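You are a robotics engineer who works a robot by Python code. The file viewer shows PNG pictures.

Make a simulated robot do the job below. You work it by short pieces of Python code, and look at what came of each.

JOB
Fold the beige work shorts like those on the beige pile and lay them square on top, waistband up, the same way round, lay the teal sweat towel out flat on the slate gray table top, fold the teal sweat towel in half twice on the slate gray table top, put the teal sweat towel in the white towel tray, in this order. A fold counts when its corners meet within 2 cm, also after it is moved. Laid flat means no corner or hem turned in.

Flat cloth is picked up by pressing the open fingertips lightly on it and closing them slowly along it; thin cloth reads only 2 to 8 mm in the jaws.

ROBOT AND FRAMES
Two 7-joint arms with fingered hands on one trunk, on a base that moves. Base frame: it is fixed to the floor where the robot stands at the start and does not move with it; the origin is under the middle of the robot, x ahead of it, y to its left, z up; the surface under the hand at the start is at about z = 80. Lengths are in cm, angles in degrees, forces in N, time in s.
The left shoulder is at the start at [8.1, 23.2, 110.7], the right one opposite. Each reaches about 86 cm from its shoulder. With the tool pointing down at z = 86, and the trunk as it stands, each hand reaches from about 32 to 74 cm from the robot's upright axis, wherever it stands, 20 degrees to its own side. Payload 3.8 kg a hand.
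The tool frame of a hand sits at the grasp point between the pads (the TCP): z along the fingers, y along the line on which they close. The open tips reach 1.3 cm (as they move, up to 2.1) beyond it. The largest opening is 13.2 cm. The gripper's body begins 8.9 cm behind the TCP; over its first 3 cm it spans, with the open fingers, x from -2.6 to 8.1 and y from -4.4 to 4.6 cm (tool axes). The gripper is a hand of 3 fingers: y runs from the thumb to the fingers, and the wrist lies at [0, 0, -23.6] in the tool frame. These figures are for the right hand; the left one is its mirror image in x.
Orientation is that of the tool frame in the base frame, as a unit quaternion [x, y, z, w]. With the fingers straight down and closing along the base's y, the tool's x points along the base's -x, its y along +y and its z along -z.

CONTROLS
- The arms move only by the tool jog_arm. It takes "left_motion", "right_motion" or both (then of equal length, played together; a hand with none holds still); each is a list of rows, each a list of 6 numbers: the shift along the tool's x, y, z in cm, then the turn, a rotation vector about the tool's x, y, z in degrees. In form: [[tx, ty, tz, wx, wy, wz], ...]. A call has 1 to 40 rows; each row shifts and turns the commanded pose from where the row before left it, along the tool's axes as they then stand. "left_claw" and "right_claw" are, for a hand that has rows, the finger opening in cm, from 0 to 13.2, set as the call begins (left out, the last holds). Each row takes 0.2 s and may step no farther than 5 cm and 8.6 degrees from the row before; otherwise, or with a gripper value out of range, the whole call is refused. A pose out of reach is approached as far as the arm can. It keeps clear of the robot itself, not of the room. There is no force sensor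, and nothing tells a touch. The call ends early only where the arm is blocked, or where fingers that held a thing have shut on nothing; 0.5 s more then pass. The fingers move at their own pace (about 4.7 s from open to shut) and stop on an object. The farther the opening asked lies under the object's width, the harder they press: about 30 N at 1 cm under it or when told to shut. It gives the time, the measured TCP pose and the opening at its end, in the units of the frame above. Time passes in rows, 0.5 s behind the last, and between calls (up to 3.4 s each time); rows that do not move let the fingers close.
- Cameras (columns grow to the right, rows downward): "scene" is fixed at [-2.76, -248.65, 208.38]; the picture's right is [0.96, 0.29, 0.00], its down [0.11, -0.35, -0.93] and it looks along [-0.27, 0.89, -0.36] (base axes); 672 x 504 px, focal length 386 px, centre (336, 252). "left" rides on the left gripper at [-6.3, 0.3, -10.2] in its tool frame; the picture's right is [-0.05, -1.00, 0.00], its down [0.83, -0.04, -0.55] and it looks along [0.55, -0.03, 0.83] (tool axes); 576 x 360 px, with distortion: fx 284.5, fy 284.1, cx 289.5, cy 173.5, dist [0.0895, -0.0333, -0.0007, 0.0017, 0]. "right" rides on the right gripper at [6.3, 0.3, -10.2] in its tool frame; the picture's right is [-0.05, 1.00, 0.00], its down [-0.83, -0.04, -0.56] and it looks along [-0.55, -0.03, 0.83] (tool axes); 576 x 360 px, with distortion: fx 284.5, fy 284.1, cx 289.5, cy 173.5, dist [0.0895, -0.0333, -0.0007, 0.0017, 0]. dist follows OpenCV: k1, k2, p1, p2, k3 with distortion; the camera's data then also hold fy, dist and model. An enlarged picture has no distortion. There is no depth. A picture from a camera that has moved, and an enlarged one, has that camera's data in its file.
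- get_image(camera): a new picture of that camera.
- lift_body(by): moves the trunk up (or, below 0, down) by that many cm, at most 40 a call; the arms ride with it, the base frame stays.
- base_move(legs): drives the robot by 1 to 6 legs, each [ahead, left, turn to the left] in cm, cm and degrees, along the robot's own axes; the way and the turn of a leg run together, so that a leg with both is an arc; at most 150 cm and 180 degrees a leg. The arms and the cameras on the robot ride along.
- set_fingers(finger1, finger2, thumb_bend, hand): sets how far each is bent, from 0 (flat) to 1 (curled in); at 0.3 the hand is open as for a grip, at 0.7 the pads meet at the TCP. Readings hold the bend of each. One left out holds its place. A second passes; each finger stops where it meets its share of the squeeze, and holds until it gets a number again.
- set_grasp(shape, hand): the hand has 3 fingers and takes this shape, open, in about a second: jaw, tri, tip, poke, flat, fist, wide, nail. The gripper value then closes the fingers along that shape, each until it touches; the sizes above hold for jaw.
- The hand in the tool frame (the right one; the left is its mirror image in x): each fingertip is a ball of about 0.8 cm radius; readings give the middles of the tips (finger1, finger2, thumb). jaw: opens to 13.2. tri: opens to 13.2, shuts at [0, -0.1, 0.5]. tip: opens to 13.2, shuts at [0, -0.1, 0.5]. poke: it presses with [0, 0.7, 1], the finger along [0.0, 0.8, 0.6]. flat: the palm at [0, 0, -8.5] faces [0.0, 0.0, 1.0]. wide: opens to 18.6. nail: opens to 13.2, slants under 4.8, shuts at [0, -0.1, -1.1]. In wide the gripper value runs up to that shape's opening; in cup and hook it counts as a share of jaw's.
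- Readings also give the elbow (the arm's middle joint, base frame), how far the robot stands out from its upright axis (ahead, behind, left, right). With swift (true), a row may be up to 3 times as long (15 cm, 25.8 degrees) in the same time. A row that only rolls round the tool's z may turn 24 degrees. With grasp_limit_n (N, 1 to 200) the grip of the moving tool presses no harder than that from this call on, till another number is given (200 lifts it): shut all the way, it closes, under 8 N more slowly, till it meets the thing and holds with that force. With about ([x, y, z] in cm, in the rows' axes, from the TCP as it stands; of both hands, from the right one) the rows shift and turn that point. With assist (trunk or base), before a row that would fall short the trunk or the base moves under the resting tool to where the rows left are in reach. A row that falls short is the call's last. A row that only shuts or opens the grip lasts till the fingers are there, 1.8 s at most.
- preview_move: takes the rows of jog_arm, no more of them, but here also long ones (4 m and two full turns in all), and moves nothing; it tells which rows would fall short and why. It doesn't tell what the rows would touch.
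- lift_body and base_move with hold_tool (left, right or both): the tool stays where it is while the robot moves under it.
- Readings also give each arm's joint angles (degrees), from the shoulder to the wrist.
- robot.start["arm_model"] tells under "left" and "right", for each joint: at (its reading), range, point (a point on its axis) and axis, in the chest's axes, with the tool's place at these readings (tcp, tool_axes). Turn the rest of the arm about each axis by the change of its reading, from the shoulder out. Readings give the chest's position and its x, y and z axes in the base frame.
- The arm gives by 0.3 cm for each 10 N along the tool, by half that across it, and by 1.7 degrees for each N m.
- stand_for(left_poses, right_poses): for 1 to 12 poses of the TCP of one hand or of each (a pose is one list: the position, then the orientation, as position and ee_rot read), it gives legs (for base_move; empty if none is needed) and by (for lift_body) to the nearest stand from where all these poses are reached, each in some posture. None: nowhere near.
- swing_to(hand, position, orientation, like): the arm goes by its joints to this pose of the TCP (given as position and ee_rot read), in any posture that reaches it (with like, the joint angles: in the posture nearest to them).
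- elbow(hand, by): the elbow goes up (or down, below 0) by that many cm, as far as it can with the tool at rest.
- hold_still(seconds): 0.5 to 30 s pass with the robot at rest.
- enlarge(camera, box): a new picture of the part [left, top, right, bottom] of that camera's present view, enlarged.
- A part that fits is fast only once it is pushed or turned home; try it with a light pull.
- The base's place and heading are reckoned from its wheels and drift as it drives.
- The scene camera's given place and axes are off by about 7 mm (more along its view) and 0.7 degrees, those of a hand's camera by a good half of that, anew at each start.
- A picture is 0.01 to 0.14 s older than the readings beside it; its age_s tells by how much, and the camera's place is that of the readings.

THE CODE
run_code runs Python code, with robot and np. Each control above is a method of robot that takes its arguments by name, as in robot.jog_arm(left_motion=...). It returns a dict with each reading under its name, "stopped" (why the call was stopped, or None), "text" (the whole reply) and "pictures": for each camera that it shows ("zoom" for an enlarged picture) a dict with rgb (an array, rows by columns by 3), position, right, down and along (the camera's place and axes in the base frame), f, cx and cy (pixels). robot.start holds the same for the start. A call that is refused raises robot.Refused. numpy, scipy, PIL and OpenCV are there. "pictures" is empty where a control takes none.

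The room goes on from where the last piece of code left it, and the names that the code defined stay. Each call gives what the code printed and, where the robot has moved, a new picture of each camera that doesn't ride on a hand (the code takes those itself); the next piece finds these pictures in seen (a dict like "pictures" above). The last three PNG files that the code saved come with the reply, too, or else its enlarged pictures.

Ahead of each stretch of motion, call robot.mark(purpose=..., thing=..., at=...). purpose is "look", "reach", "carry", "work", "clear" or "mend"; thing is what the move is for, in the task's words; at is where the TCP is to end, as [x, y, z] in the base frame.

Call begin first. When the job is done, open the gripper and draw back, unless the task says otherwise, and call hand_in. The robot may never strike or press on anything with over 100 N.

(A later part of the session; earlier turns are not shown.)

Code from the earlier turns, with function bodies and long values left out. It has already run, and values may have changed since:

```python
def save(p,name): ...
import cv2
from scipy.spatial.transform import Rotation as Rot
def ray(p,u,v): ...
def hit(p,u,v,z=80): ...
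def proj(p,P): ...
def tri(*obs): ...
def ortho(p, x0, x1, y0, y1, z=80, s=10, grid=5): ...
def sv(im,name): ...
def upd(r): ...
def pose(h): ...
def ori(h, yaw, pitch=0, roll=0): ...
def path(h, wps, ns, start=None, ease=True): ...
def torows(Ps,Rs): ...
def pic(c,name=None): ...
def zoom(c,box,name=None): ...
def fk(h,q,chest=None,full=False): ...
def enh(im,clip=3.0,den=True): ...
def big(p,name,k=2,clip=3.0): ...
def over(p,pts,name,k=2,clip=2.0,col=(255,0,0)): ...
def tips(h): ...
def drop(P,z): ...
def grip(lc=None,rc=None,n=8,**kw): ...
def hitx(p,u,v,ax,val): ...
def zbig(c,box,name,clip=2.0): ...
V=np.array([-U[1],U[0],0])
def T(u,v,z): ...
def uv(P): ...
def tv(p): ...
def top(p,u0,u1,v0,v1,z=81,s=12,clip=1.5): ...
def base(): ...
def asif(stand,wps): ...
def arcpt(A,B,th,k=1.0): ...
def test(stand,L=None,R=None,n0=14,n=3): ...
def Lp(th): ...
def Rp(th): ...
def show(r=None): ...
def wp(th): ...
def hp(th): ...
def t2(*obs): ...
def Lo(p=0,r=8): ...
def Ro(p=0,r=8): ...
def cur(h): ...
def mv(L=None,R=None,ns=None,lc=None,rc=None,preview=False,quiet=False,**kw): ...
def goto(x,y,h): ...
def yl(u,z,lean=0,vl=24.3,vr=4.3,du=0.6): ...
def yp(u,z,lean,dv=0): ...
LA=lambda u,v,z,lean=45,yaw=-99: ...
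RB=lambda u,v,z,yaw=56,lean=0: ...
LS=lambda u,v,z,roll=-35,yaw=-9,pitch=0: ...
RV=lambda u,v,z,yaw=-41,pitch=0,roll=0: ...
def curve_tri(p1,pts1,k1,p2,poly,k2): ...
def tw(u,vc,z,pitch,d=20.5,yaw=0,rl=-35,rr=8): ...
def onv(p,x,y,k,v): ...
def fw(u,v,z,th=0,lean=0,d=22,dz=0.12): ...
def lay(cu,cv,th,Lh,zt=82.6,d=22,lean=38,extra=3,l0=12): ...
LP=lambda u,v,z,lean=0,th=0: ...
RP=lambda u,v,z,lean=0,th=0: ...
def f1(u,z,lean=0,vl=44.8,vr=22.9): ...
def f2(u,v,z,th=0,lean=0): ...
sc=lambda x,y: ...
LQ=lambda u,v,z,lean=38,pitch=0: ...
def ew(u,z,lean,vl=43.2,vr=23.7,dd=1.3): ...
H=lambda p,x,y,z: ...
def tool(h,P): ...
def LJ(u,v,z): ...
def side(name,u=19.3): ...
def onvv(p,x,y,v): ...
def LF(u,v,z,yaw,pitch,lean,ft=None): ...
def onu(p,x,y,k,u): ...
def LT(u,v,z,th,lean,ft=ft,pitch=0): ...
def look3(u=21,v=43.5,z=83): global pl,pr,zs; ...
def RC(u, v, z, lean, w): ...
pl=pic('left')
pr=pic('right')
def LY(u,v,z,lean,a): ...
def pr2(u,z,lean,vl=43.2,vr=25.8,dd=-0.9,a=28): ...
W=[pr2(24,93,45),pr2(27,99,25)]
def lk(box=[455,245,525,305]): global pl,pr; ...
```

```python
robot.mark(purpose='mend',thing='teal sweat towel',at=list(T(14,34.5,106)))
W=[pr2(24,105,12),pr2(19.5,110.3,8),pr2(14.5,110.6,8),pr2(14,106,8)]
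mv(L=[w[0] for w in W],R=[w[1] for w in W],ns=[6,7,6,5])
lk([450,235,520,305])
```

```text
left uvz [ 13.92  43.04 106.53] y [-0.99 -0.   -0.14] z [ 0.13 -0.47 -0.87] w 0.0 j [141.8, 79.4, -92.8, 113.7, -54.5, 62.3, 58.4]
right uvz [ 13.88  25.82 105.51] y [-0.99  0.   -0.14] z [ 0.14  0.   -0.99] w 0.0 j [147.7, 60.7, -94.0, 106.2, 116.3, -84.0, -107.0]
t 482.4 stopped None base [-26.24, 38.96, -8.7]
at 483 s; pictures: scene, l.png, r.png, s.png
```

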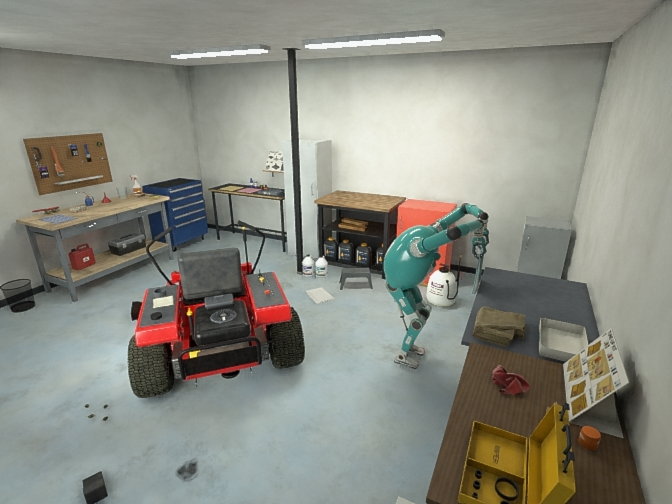

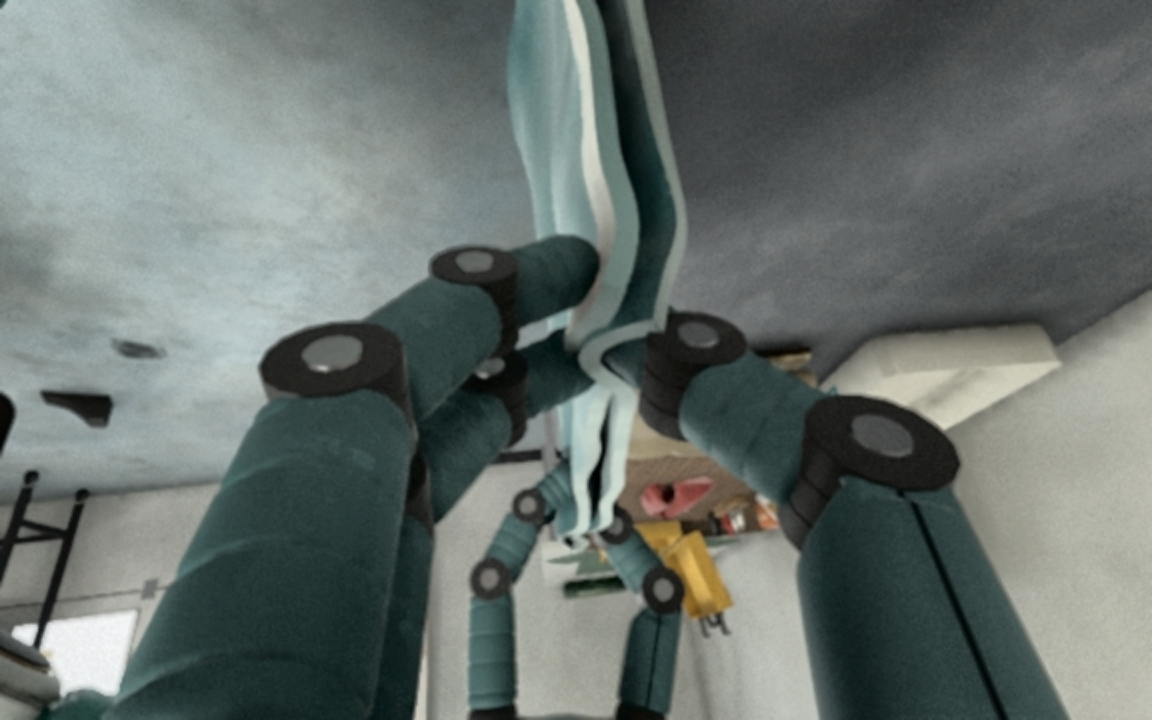

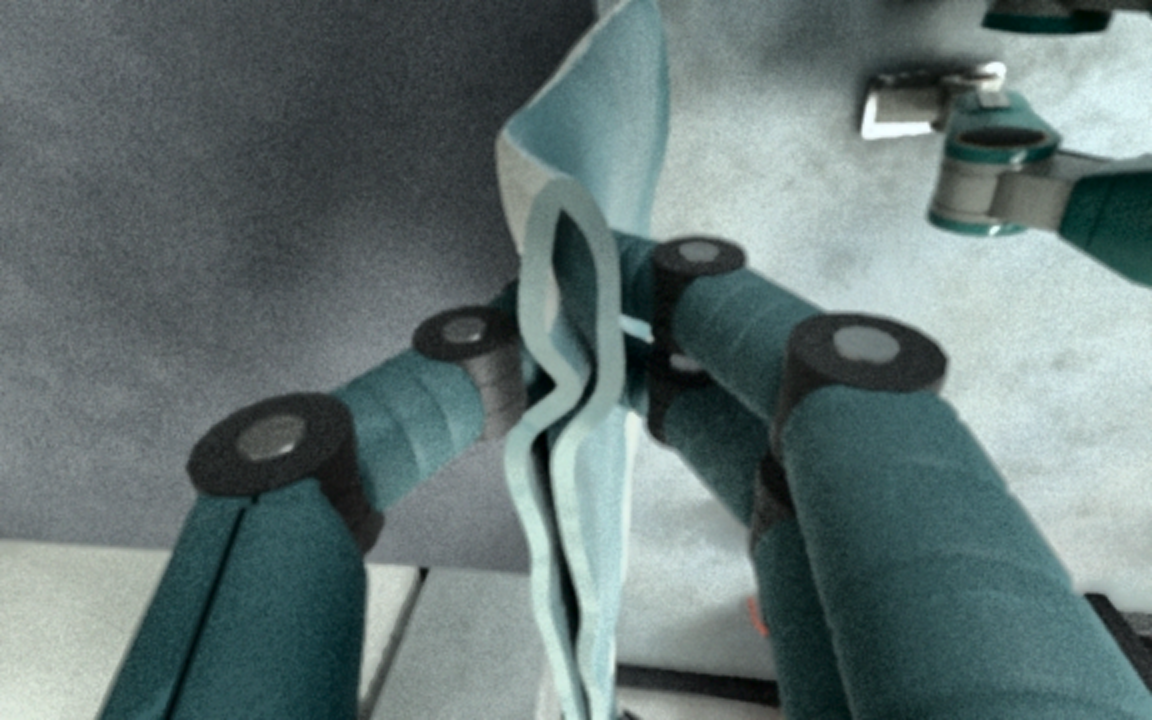

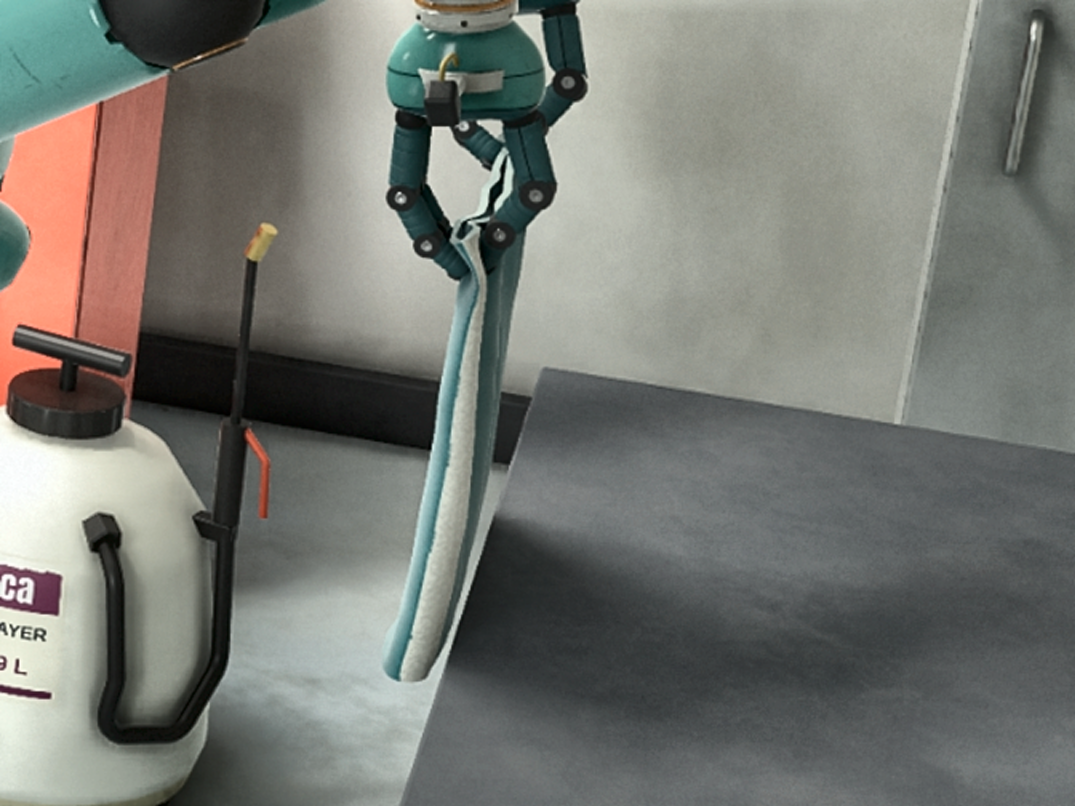

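```python
robot.mark(purpose='work',thing='teal sweat towel',at=list(T(35.5,34.5,95)))
W=[pr2(17,100.5,8),pr2(24,96.3,8),pr2(31,95,12),pr2(35.5,95,16)]
mv(L=[w[0] for w in W],R=[w[1] for w in W],ns=[5,5,6,5])
lk([460,245,530,305])
```

```text
left uvz [35.35 43.09 95.55] y [-0.96 -0.   -0.28] z [ 0.25 -0.47 -0.85] w 0.0 j [122.3, 56.6, -92.9, 71.3, -57.9, 55.2, 29.7]
right uvz [35.51 25.78 94.56] y [-0.96 -0.   -0.27] z [ 0.27 -0.   -0.96] w 0.0 j [129.9, 41.8, -99.0, 64.4, 102.8, -72.0, -131.3]
t 487.6 stopped None base [-26.24, 38.97, -8.7]
at 488 s; pictures: scene, l.png, r.png, s.png
```

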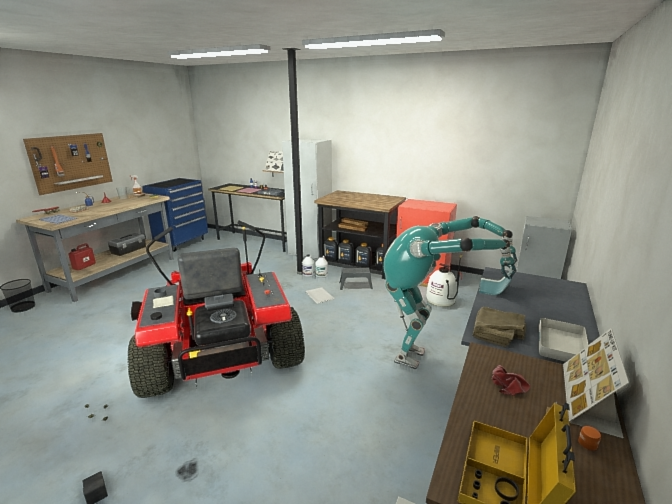

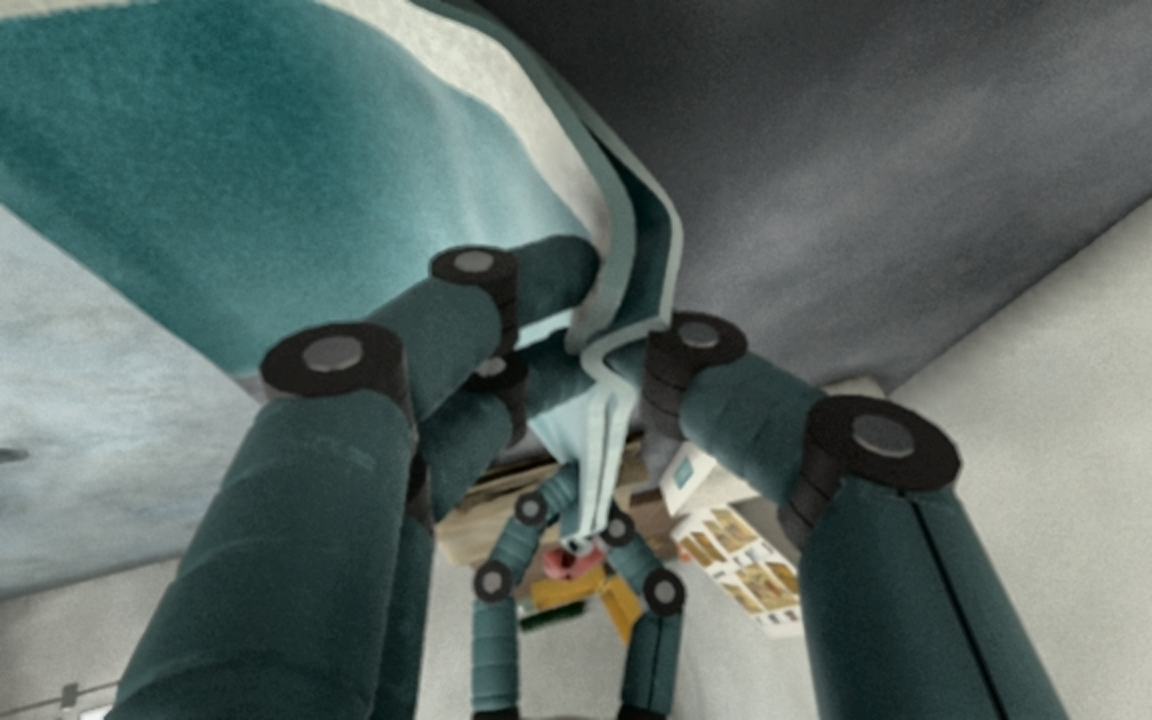

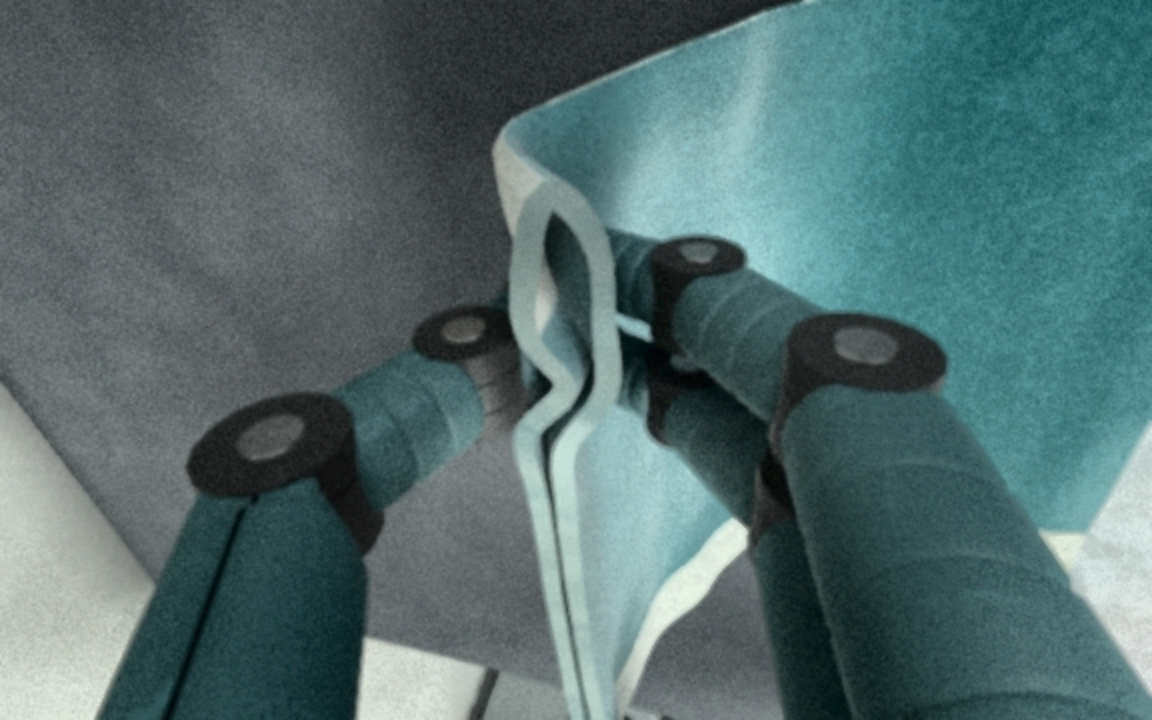

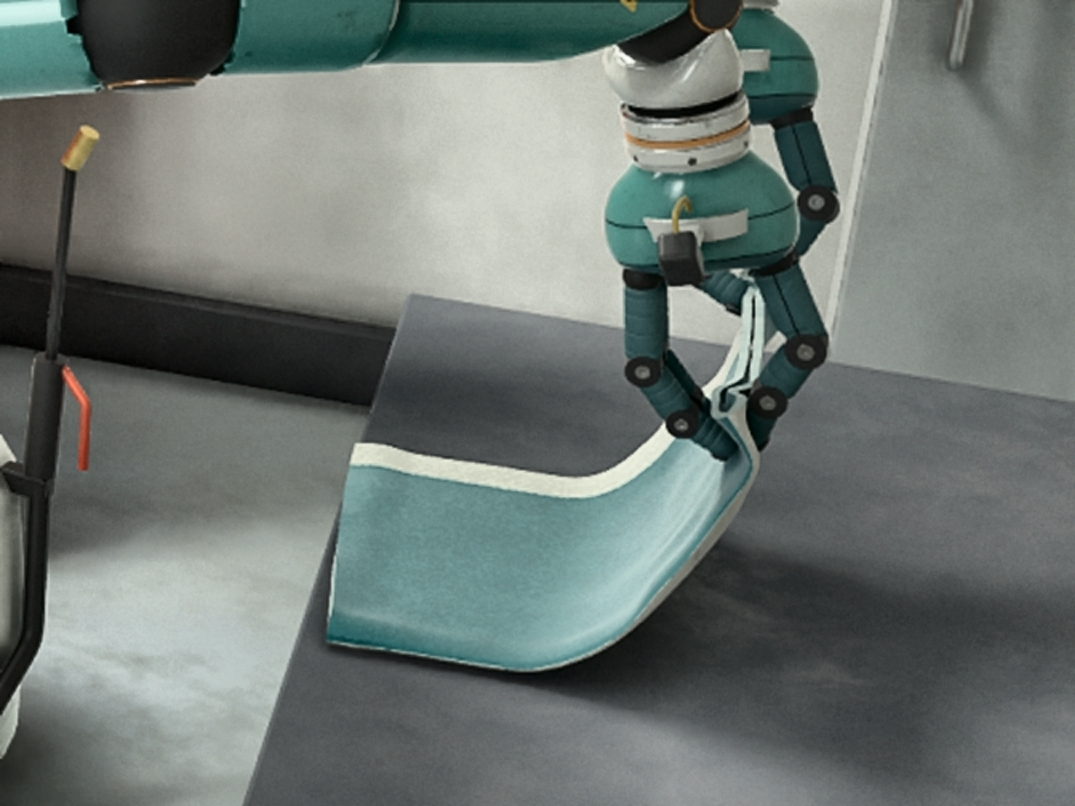

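```python
print('R cam', [H(pr,x,y,81.0) for x,y in [(1150,425),(1088,533),(1070,566)]])
print('L cam', [H(pl,x,y,81.0) for x,y in [(2,207),(120,292),(228,375)]], H(pl,245,395,80.15))
zs=zbig('scene',[474,268,502,298],'s.png',2)
zr=zoom('right',[490,230,576,310]); sv(cv2.resize(enh(zr['rgb'],2,False),None,fx=2,fy=2,interpolation=cv2.INTER_CUBIC),'r.png')
```

```text
R cam [array([16.58, 36.27, 81.  ]), array([16.32, 42.7 , 81.  ]), array([16.2 , 45.06, 81.  ])]
L cam [array([17.11, 35.07, 81.  ]), array([17.55, 29.19, 81.  ]), array([17.88, 19.9 , 81.  ])] [16.9  15.43 80.15]
at 488 s; pictures: s.png, r.png
```

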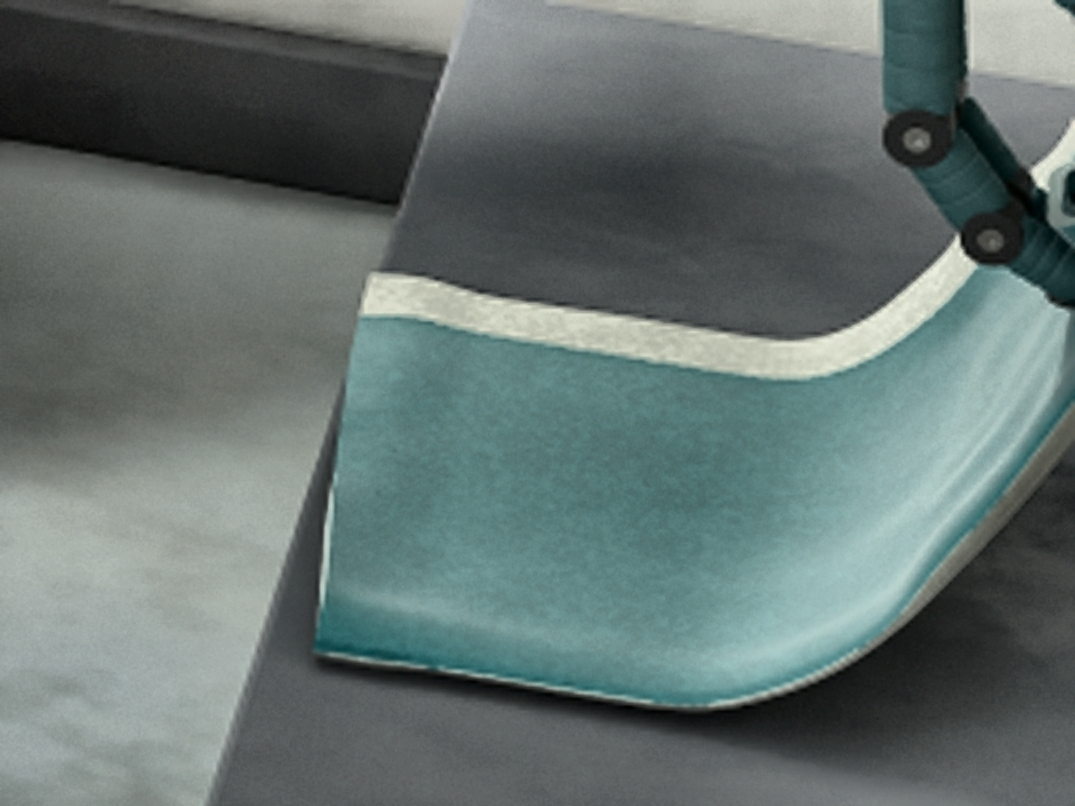

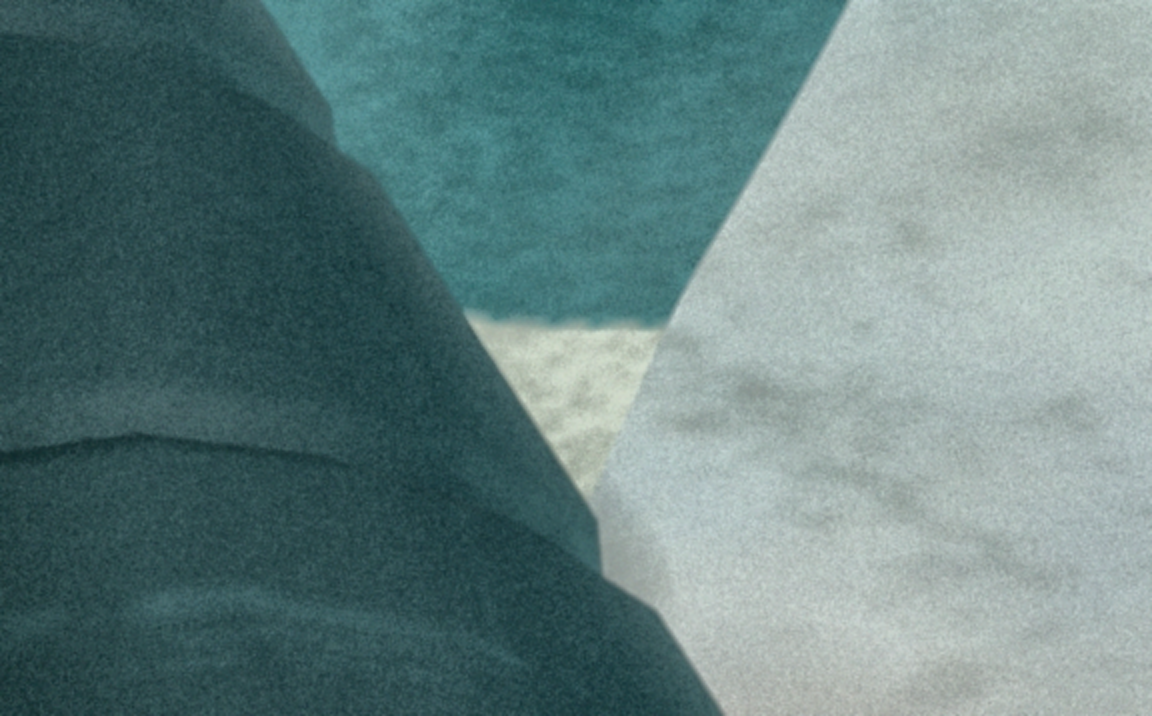

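```python
robot.mark(purpose='work',thing='teal sweat towel',at=list(T(24.5,34.5,86.3)))
a=pr2(37.2,95,19); a=(LY(37.8,43.2,95.6,19,28),RP(36.7,25.8,94.6,19))
W=[a,pr2(35,92.8,24),pr2(31,90.3,32),pr2(27.3,87.8,40),pr2(24.5,86.3,44)]
mv(L=[w[0] for w in W],R=[w[1] for w in W],ns=[4,5,4,4,4])
lk([462,258,518,304])
```

```text
left uvz [24.23 43.03 86.8 ] y [-0.72 -0.   -0.69] z [ 0.61 -0.47 -0.64] w 0.0 j [110.9, 72.8, -99.2, 123.2, -148.4, 34.9, 100.7]
right uvz [24.76 25.8  85.95] y [-0.72  0.01 -0.7 ] z [ 0.7  -0.   -0.72] w 0.0 j [128.9, 50.5, -112.5, 119.4, 44.7, -66.7, -64.4]
t 492.6 stopped None base [-26.23, 38.96, -8.7]
at 493 s; pictures: scene, l.png, r.png, s.png
```

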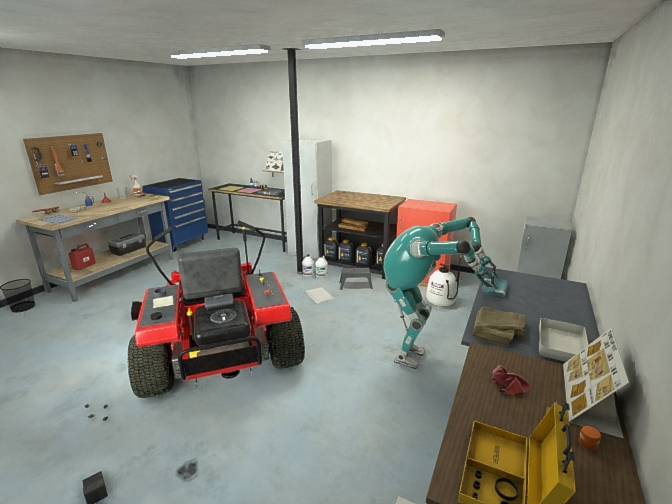

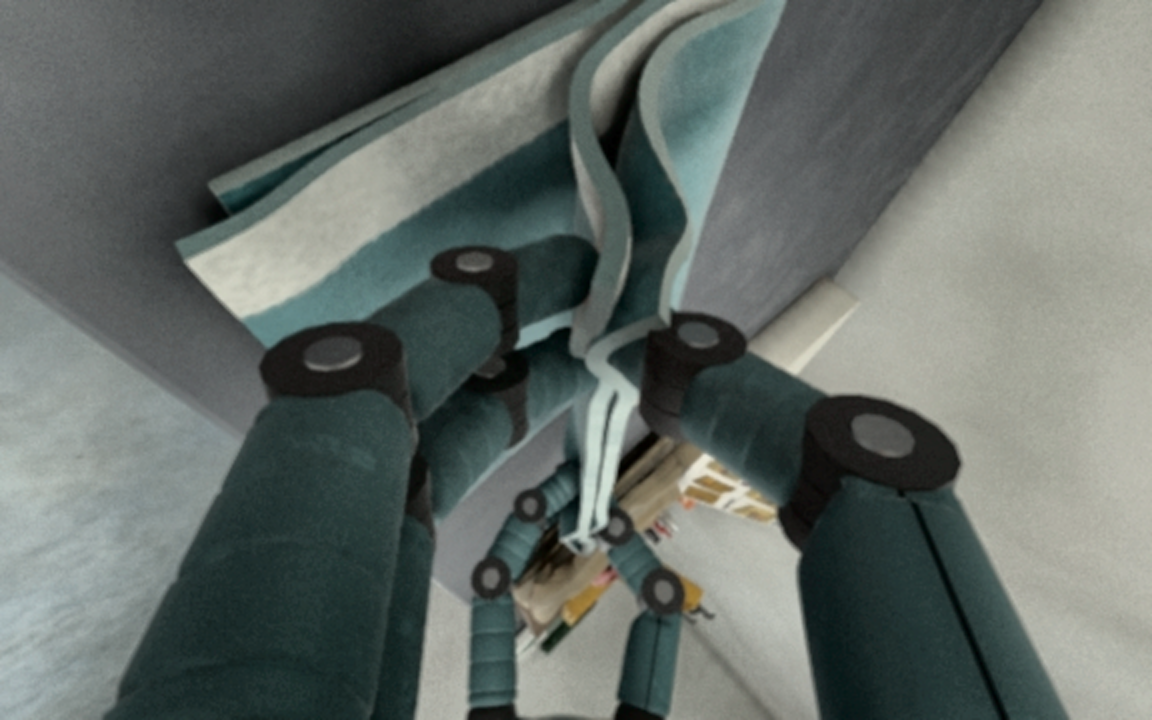

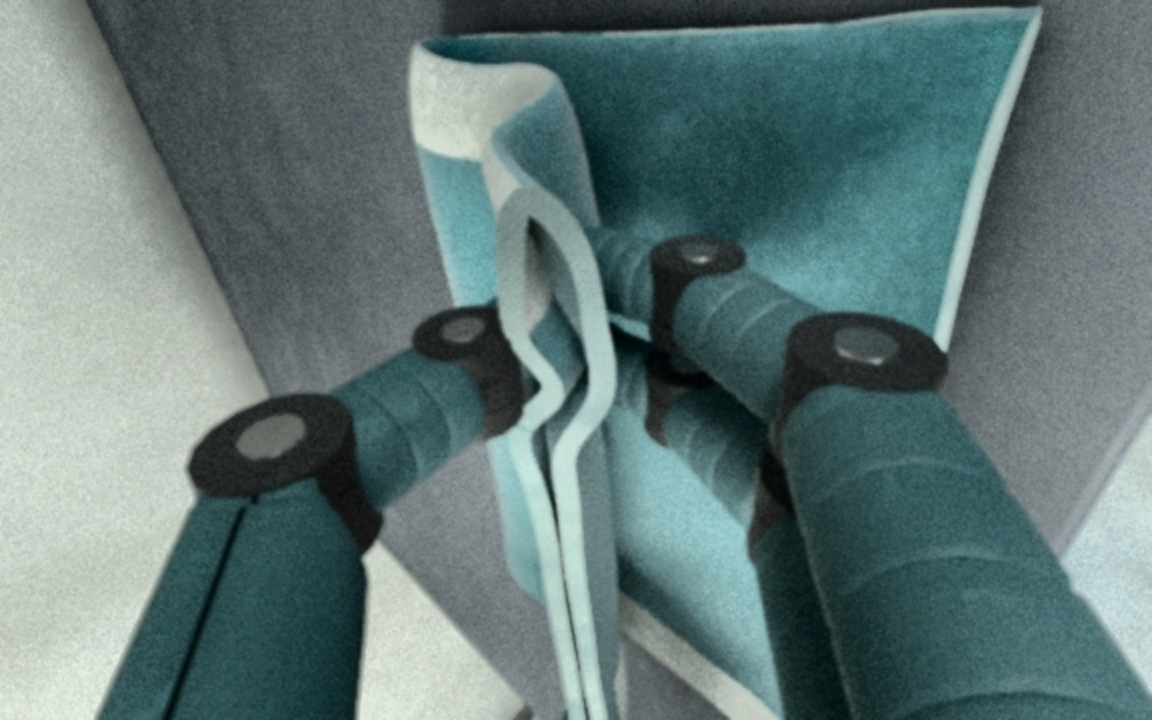

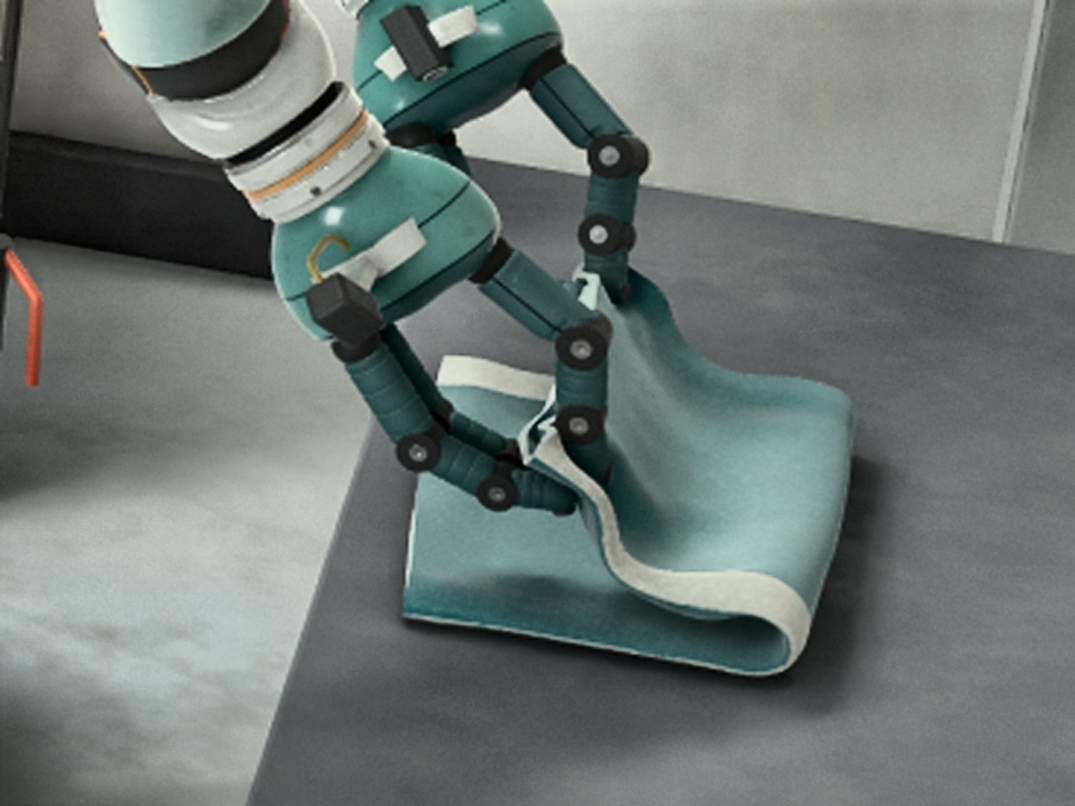

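```python
zl=zoom('left',[60,60,220,170]); sv(cv2.resize(enh(zl['rgb'],2,False),None,fx=2,fy=2,interpolation=cv2.INTER_CUBIC),'l.png')
print('L1', H(pl,210,184,80.2),H(pl,216,192,80.6)); print('L2',[H(pl,185,258,z) for z in (81,81.4,81.8)],[H(pl,177,243,z) for z in (80.6,81,81.4)])
print('side', [H(pl,x,y,81.0) for x,y in [(330,162),(450,92),(580,20)]])
print('roll', H(pr,1040,8,80.9), H(pr,1000,130,81.3),H(pr,947,340,81.0),H(pr,700,31,80.9),H(pr,450,37,80.9))
zs=zbig('scene',[474,268,502,298],'s.png',2)
```

```text
L1 [20.36 44.46 80.2 ] [20.34 44.58 80.6 ]
L2 [array([19.17, 43.92, 81.  ]), array([19.2, 44.3, 81.4]), array([19.22, 44.68, 81.8 ])] [array([19.22, 43.94, 80.6 ]), array([19.25, 44.31, 81.  ]), array([19.27, 44.67, 81.4 ])]
side [array([22.43, 44.39, 81.  ]), array([25.5 , 44.57, 81.  ]), array([29.43, 44.63, 81.  ])]
roll [19.63 20.58 80.9 ] [19.52 22.22 81.3 ] [19.25 26.3  81.  ] [25.59 20.87 80.9 ] [35.09 21.2  80.9 ]
at 493 s; pictures: l.png, s.png
```

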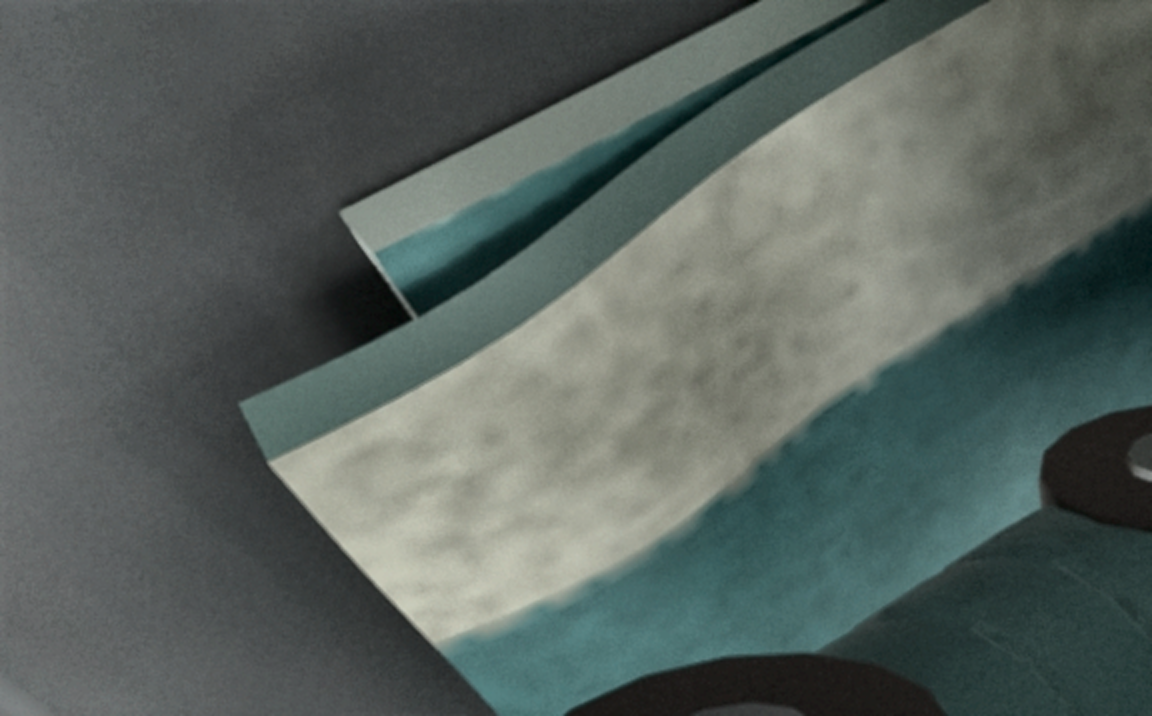

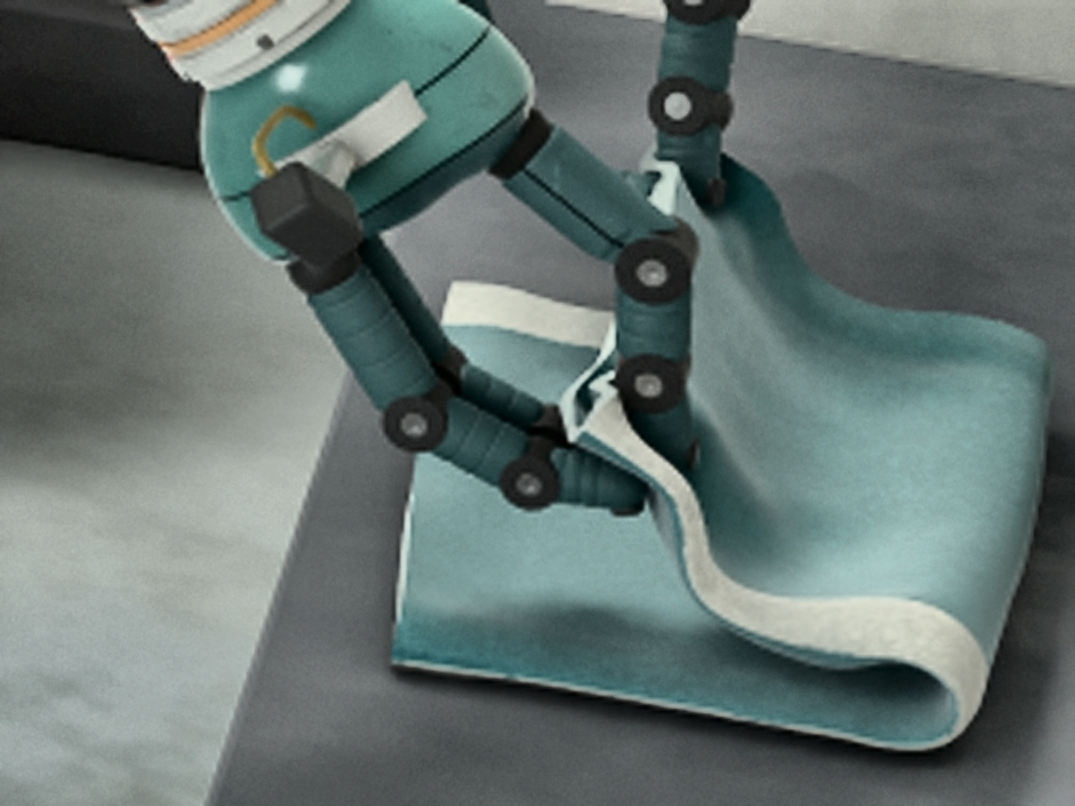

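```python
robot.mark(purpose='work',thing='teal sweat towel',at=list(T(22,33.8,84)))
mv(L=[LY(22.3,42.7,85.2,44,28),LY(21.1,42.5,84.0,44,28)],R=[RP(23.6,25.3,84.8,44),RP(22.8,25.1,83.9,44)],ns=[3,3])
lk([468,266,508,300])
```

```text
left uvz [21.12 42.38 84.09] y [-0.72 -0.   -0.69] z [ 0.61 -0.47 -0.64] w 0.0 j [101.6, 71.8, -93.7, 127.8, -156.1, 40.9, 103.6]
right uvz [22.74 25.11 83.86] y [-0.72  0.01 -0.69] z [ 0.69 -0.01 -0.72] w 0.0 j [127.0, 50.0, -114.7, 122.9, 40.3, -68.6, -59.5]
t 494.4 stopped None base [-26.24, 38.96, -8.7]
at 494 s; pictures: scene, l.png, r.png, s.png
```

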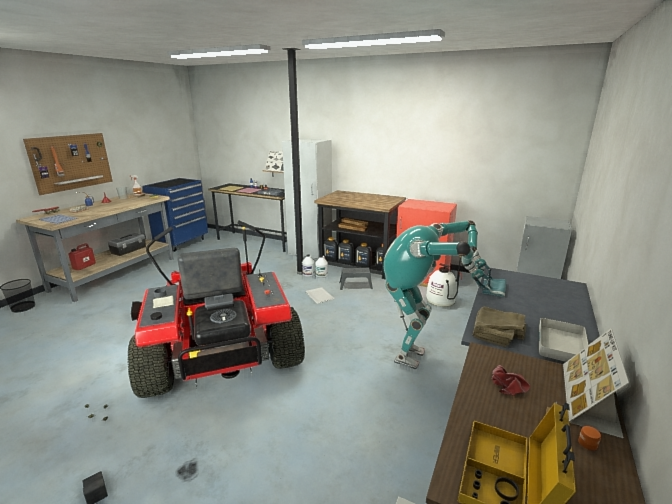

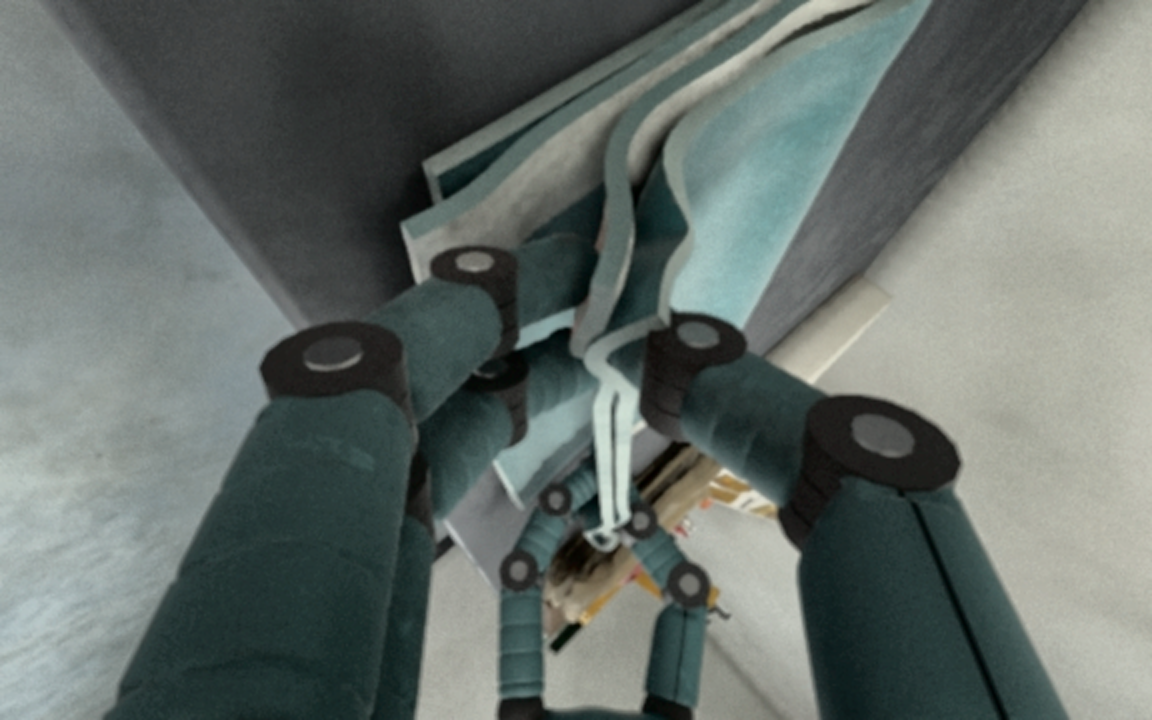

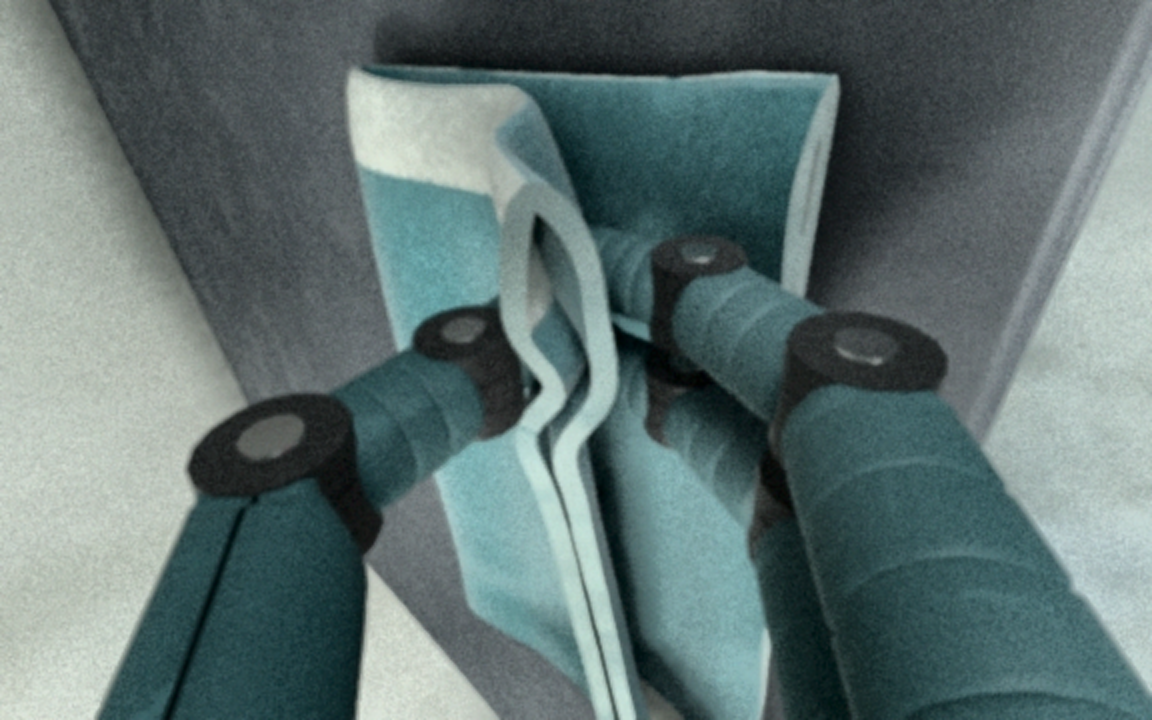

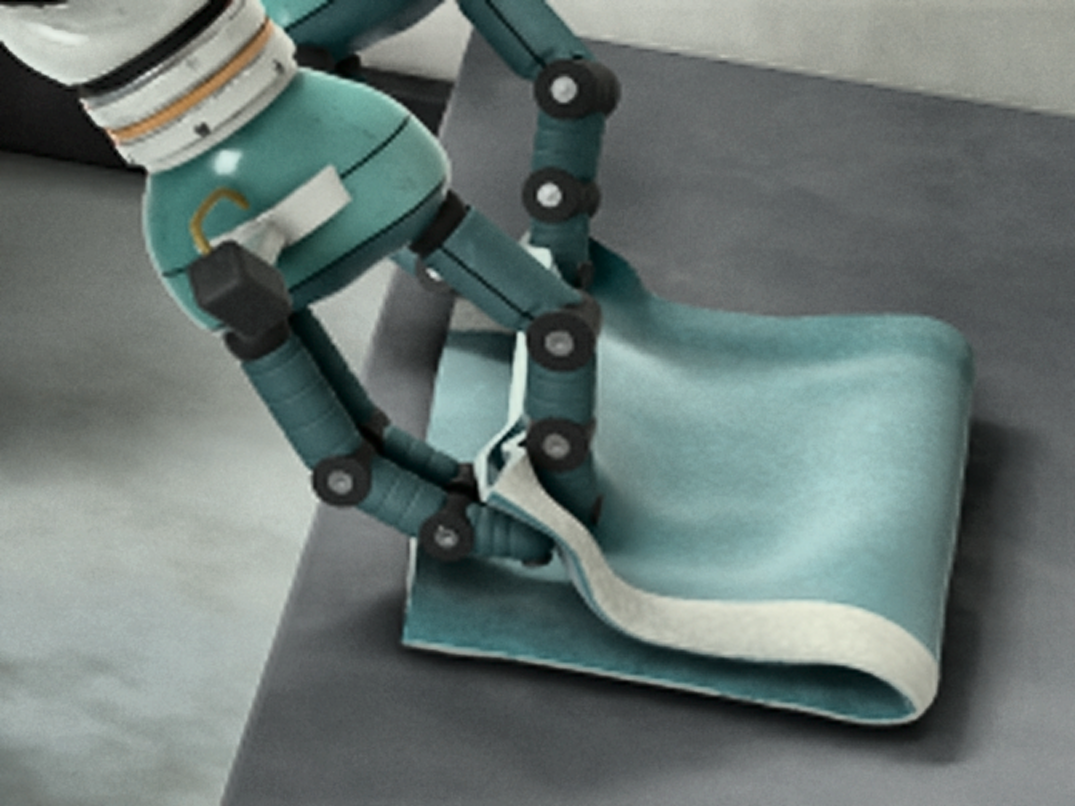

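```python
pL,RL=cur('left'); pR,RR=cur('right')
oL=pL-RL.apply([0,1.5,0]); oR=pR-RR.apply([0,1.5,0])
Uv=T(1,0,0)-T(0,0,0)
robot.mark(purpose='clear',thing='teal sweat towel',at=list(oL+5*V-1.0*Uv))
mv(L=[(oL,None),(None,None),(oL+2.5*V-0.3*Uv,None),(oL+5.5*V-1.0*Uv,None)],R=[(oR,None),(None,None),(oR-3.5*V-0.3*Uv,None),(oR-8*V-1.2*Uv,None)],ns=[6,1,5,5],lc=3.2,rc=3.2)
lk([468,266,508,300])
```

```text
left uvz [21.19 47.89 85.23] y [-0.72 -0.   -0.69] z [ 0.61 -0.47 -0.64] w 3.33 j [99.4, 82.3, -92.2, 129.1, -151.6, 32.9, 96.0]
right uvz [22.57 17.14 84.95] y [-0.72  0.01 -0.7 ] z [ 0.7  -0.   -0.72] w 3.42 j [127.5, 65.5, -118.8, 129.3, 34.9, -63.2, -65.2]
t 498.3 stopped None base [-26.23, 38.96, -8.7]
at 498 s; pictures: scene, l.png, r.png, s.png
```

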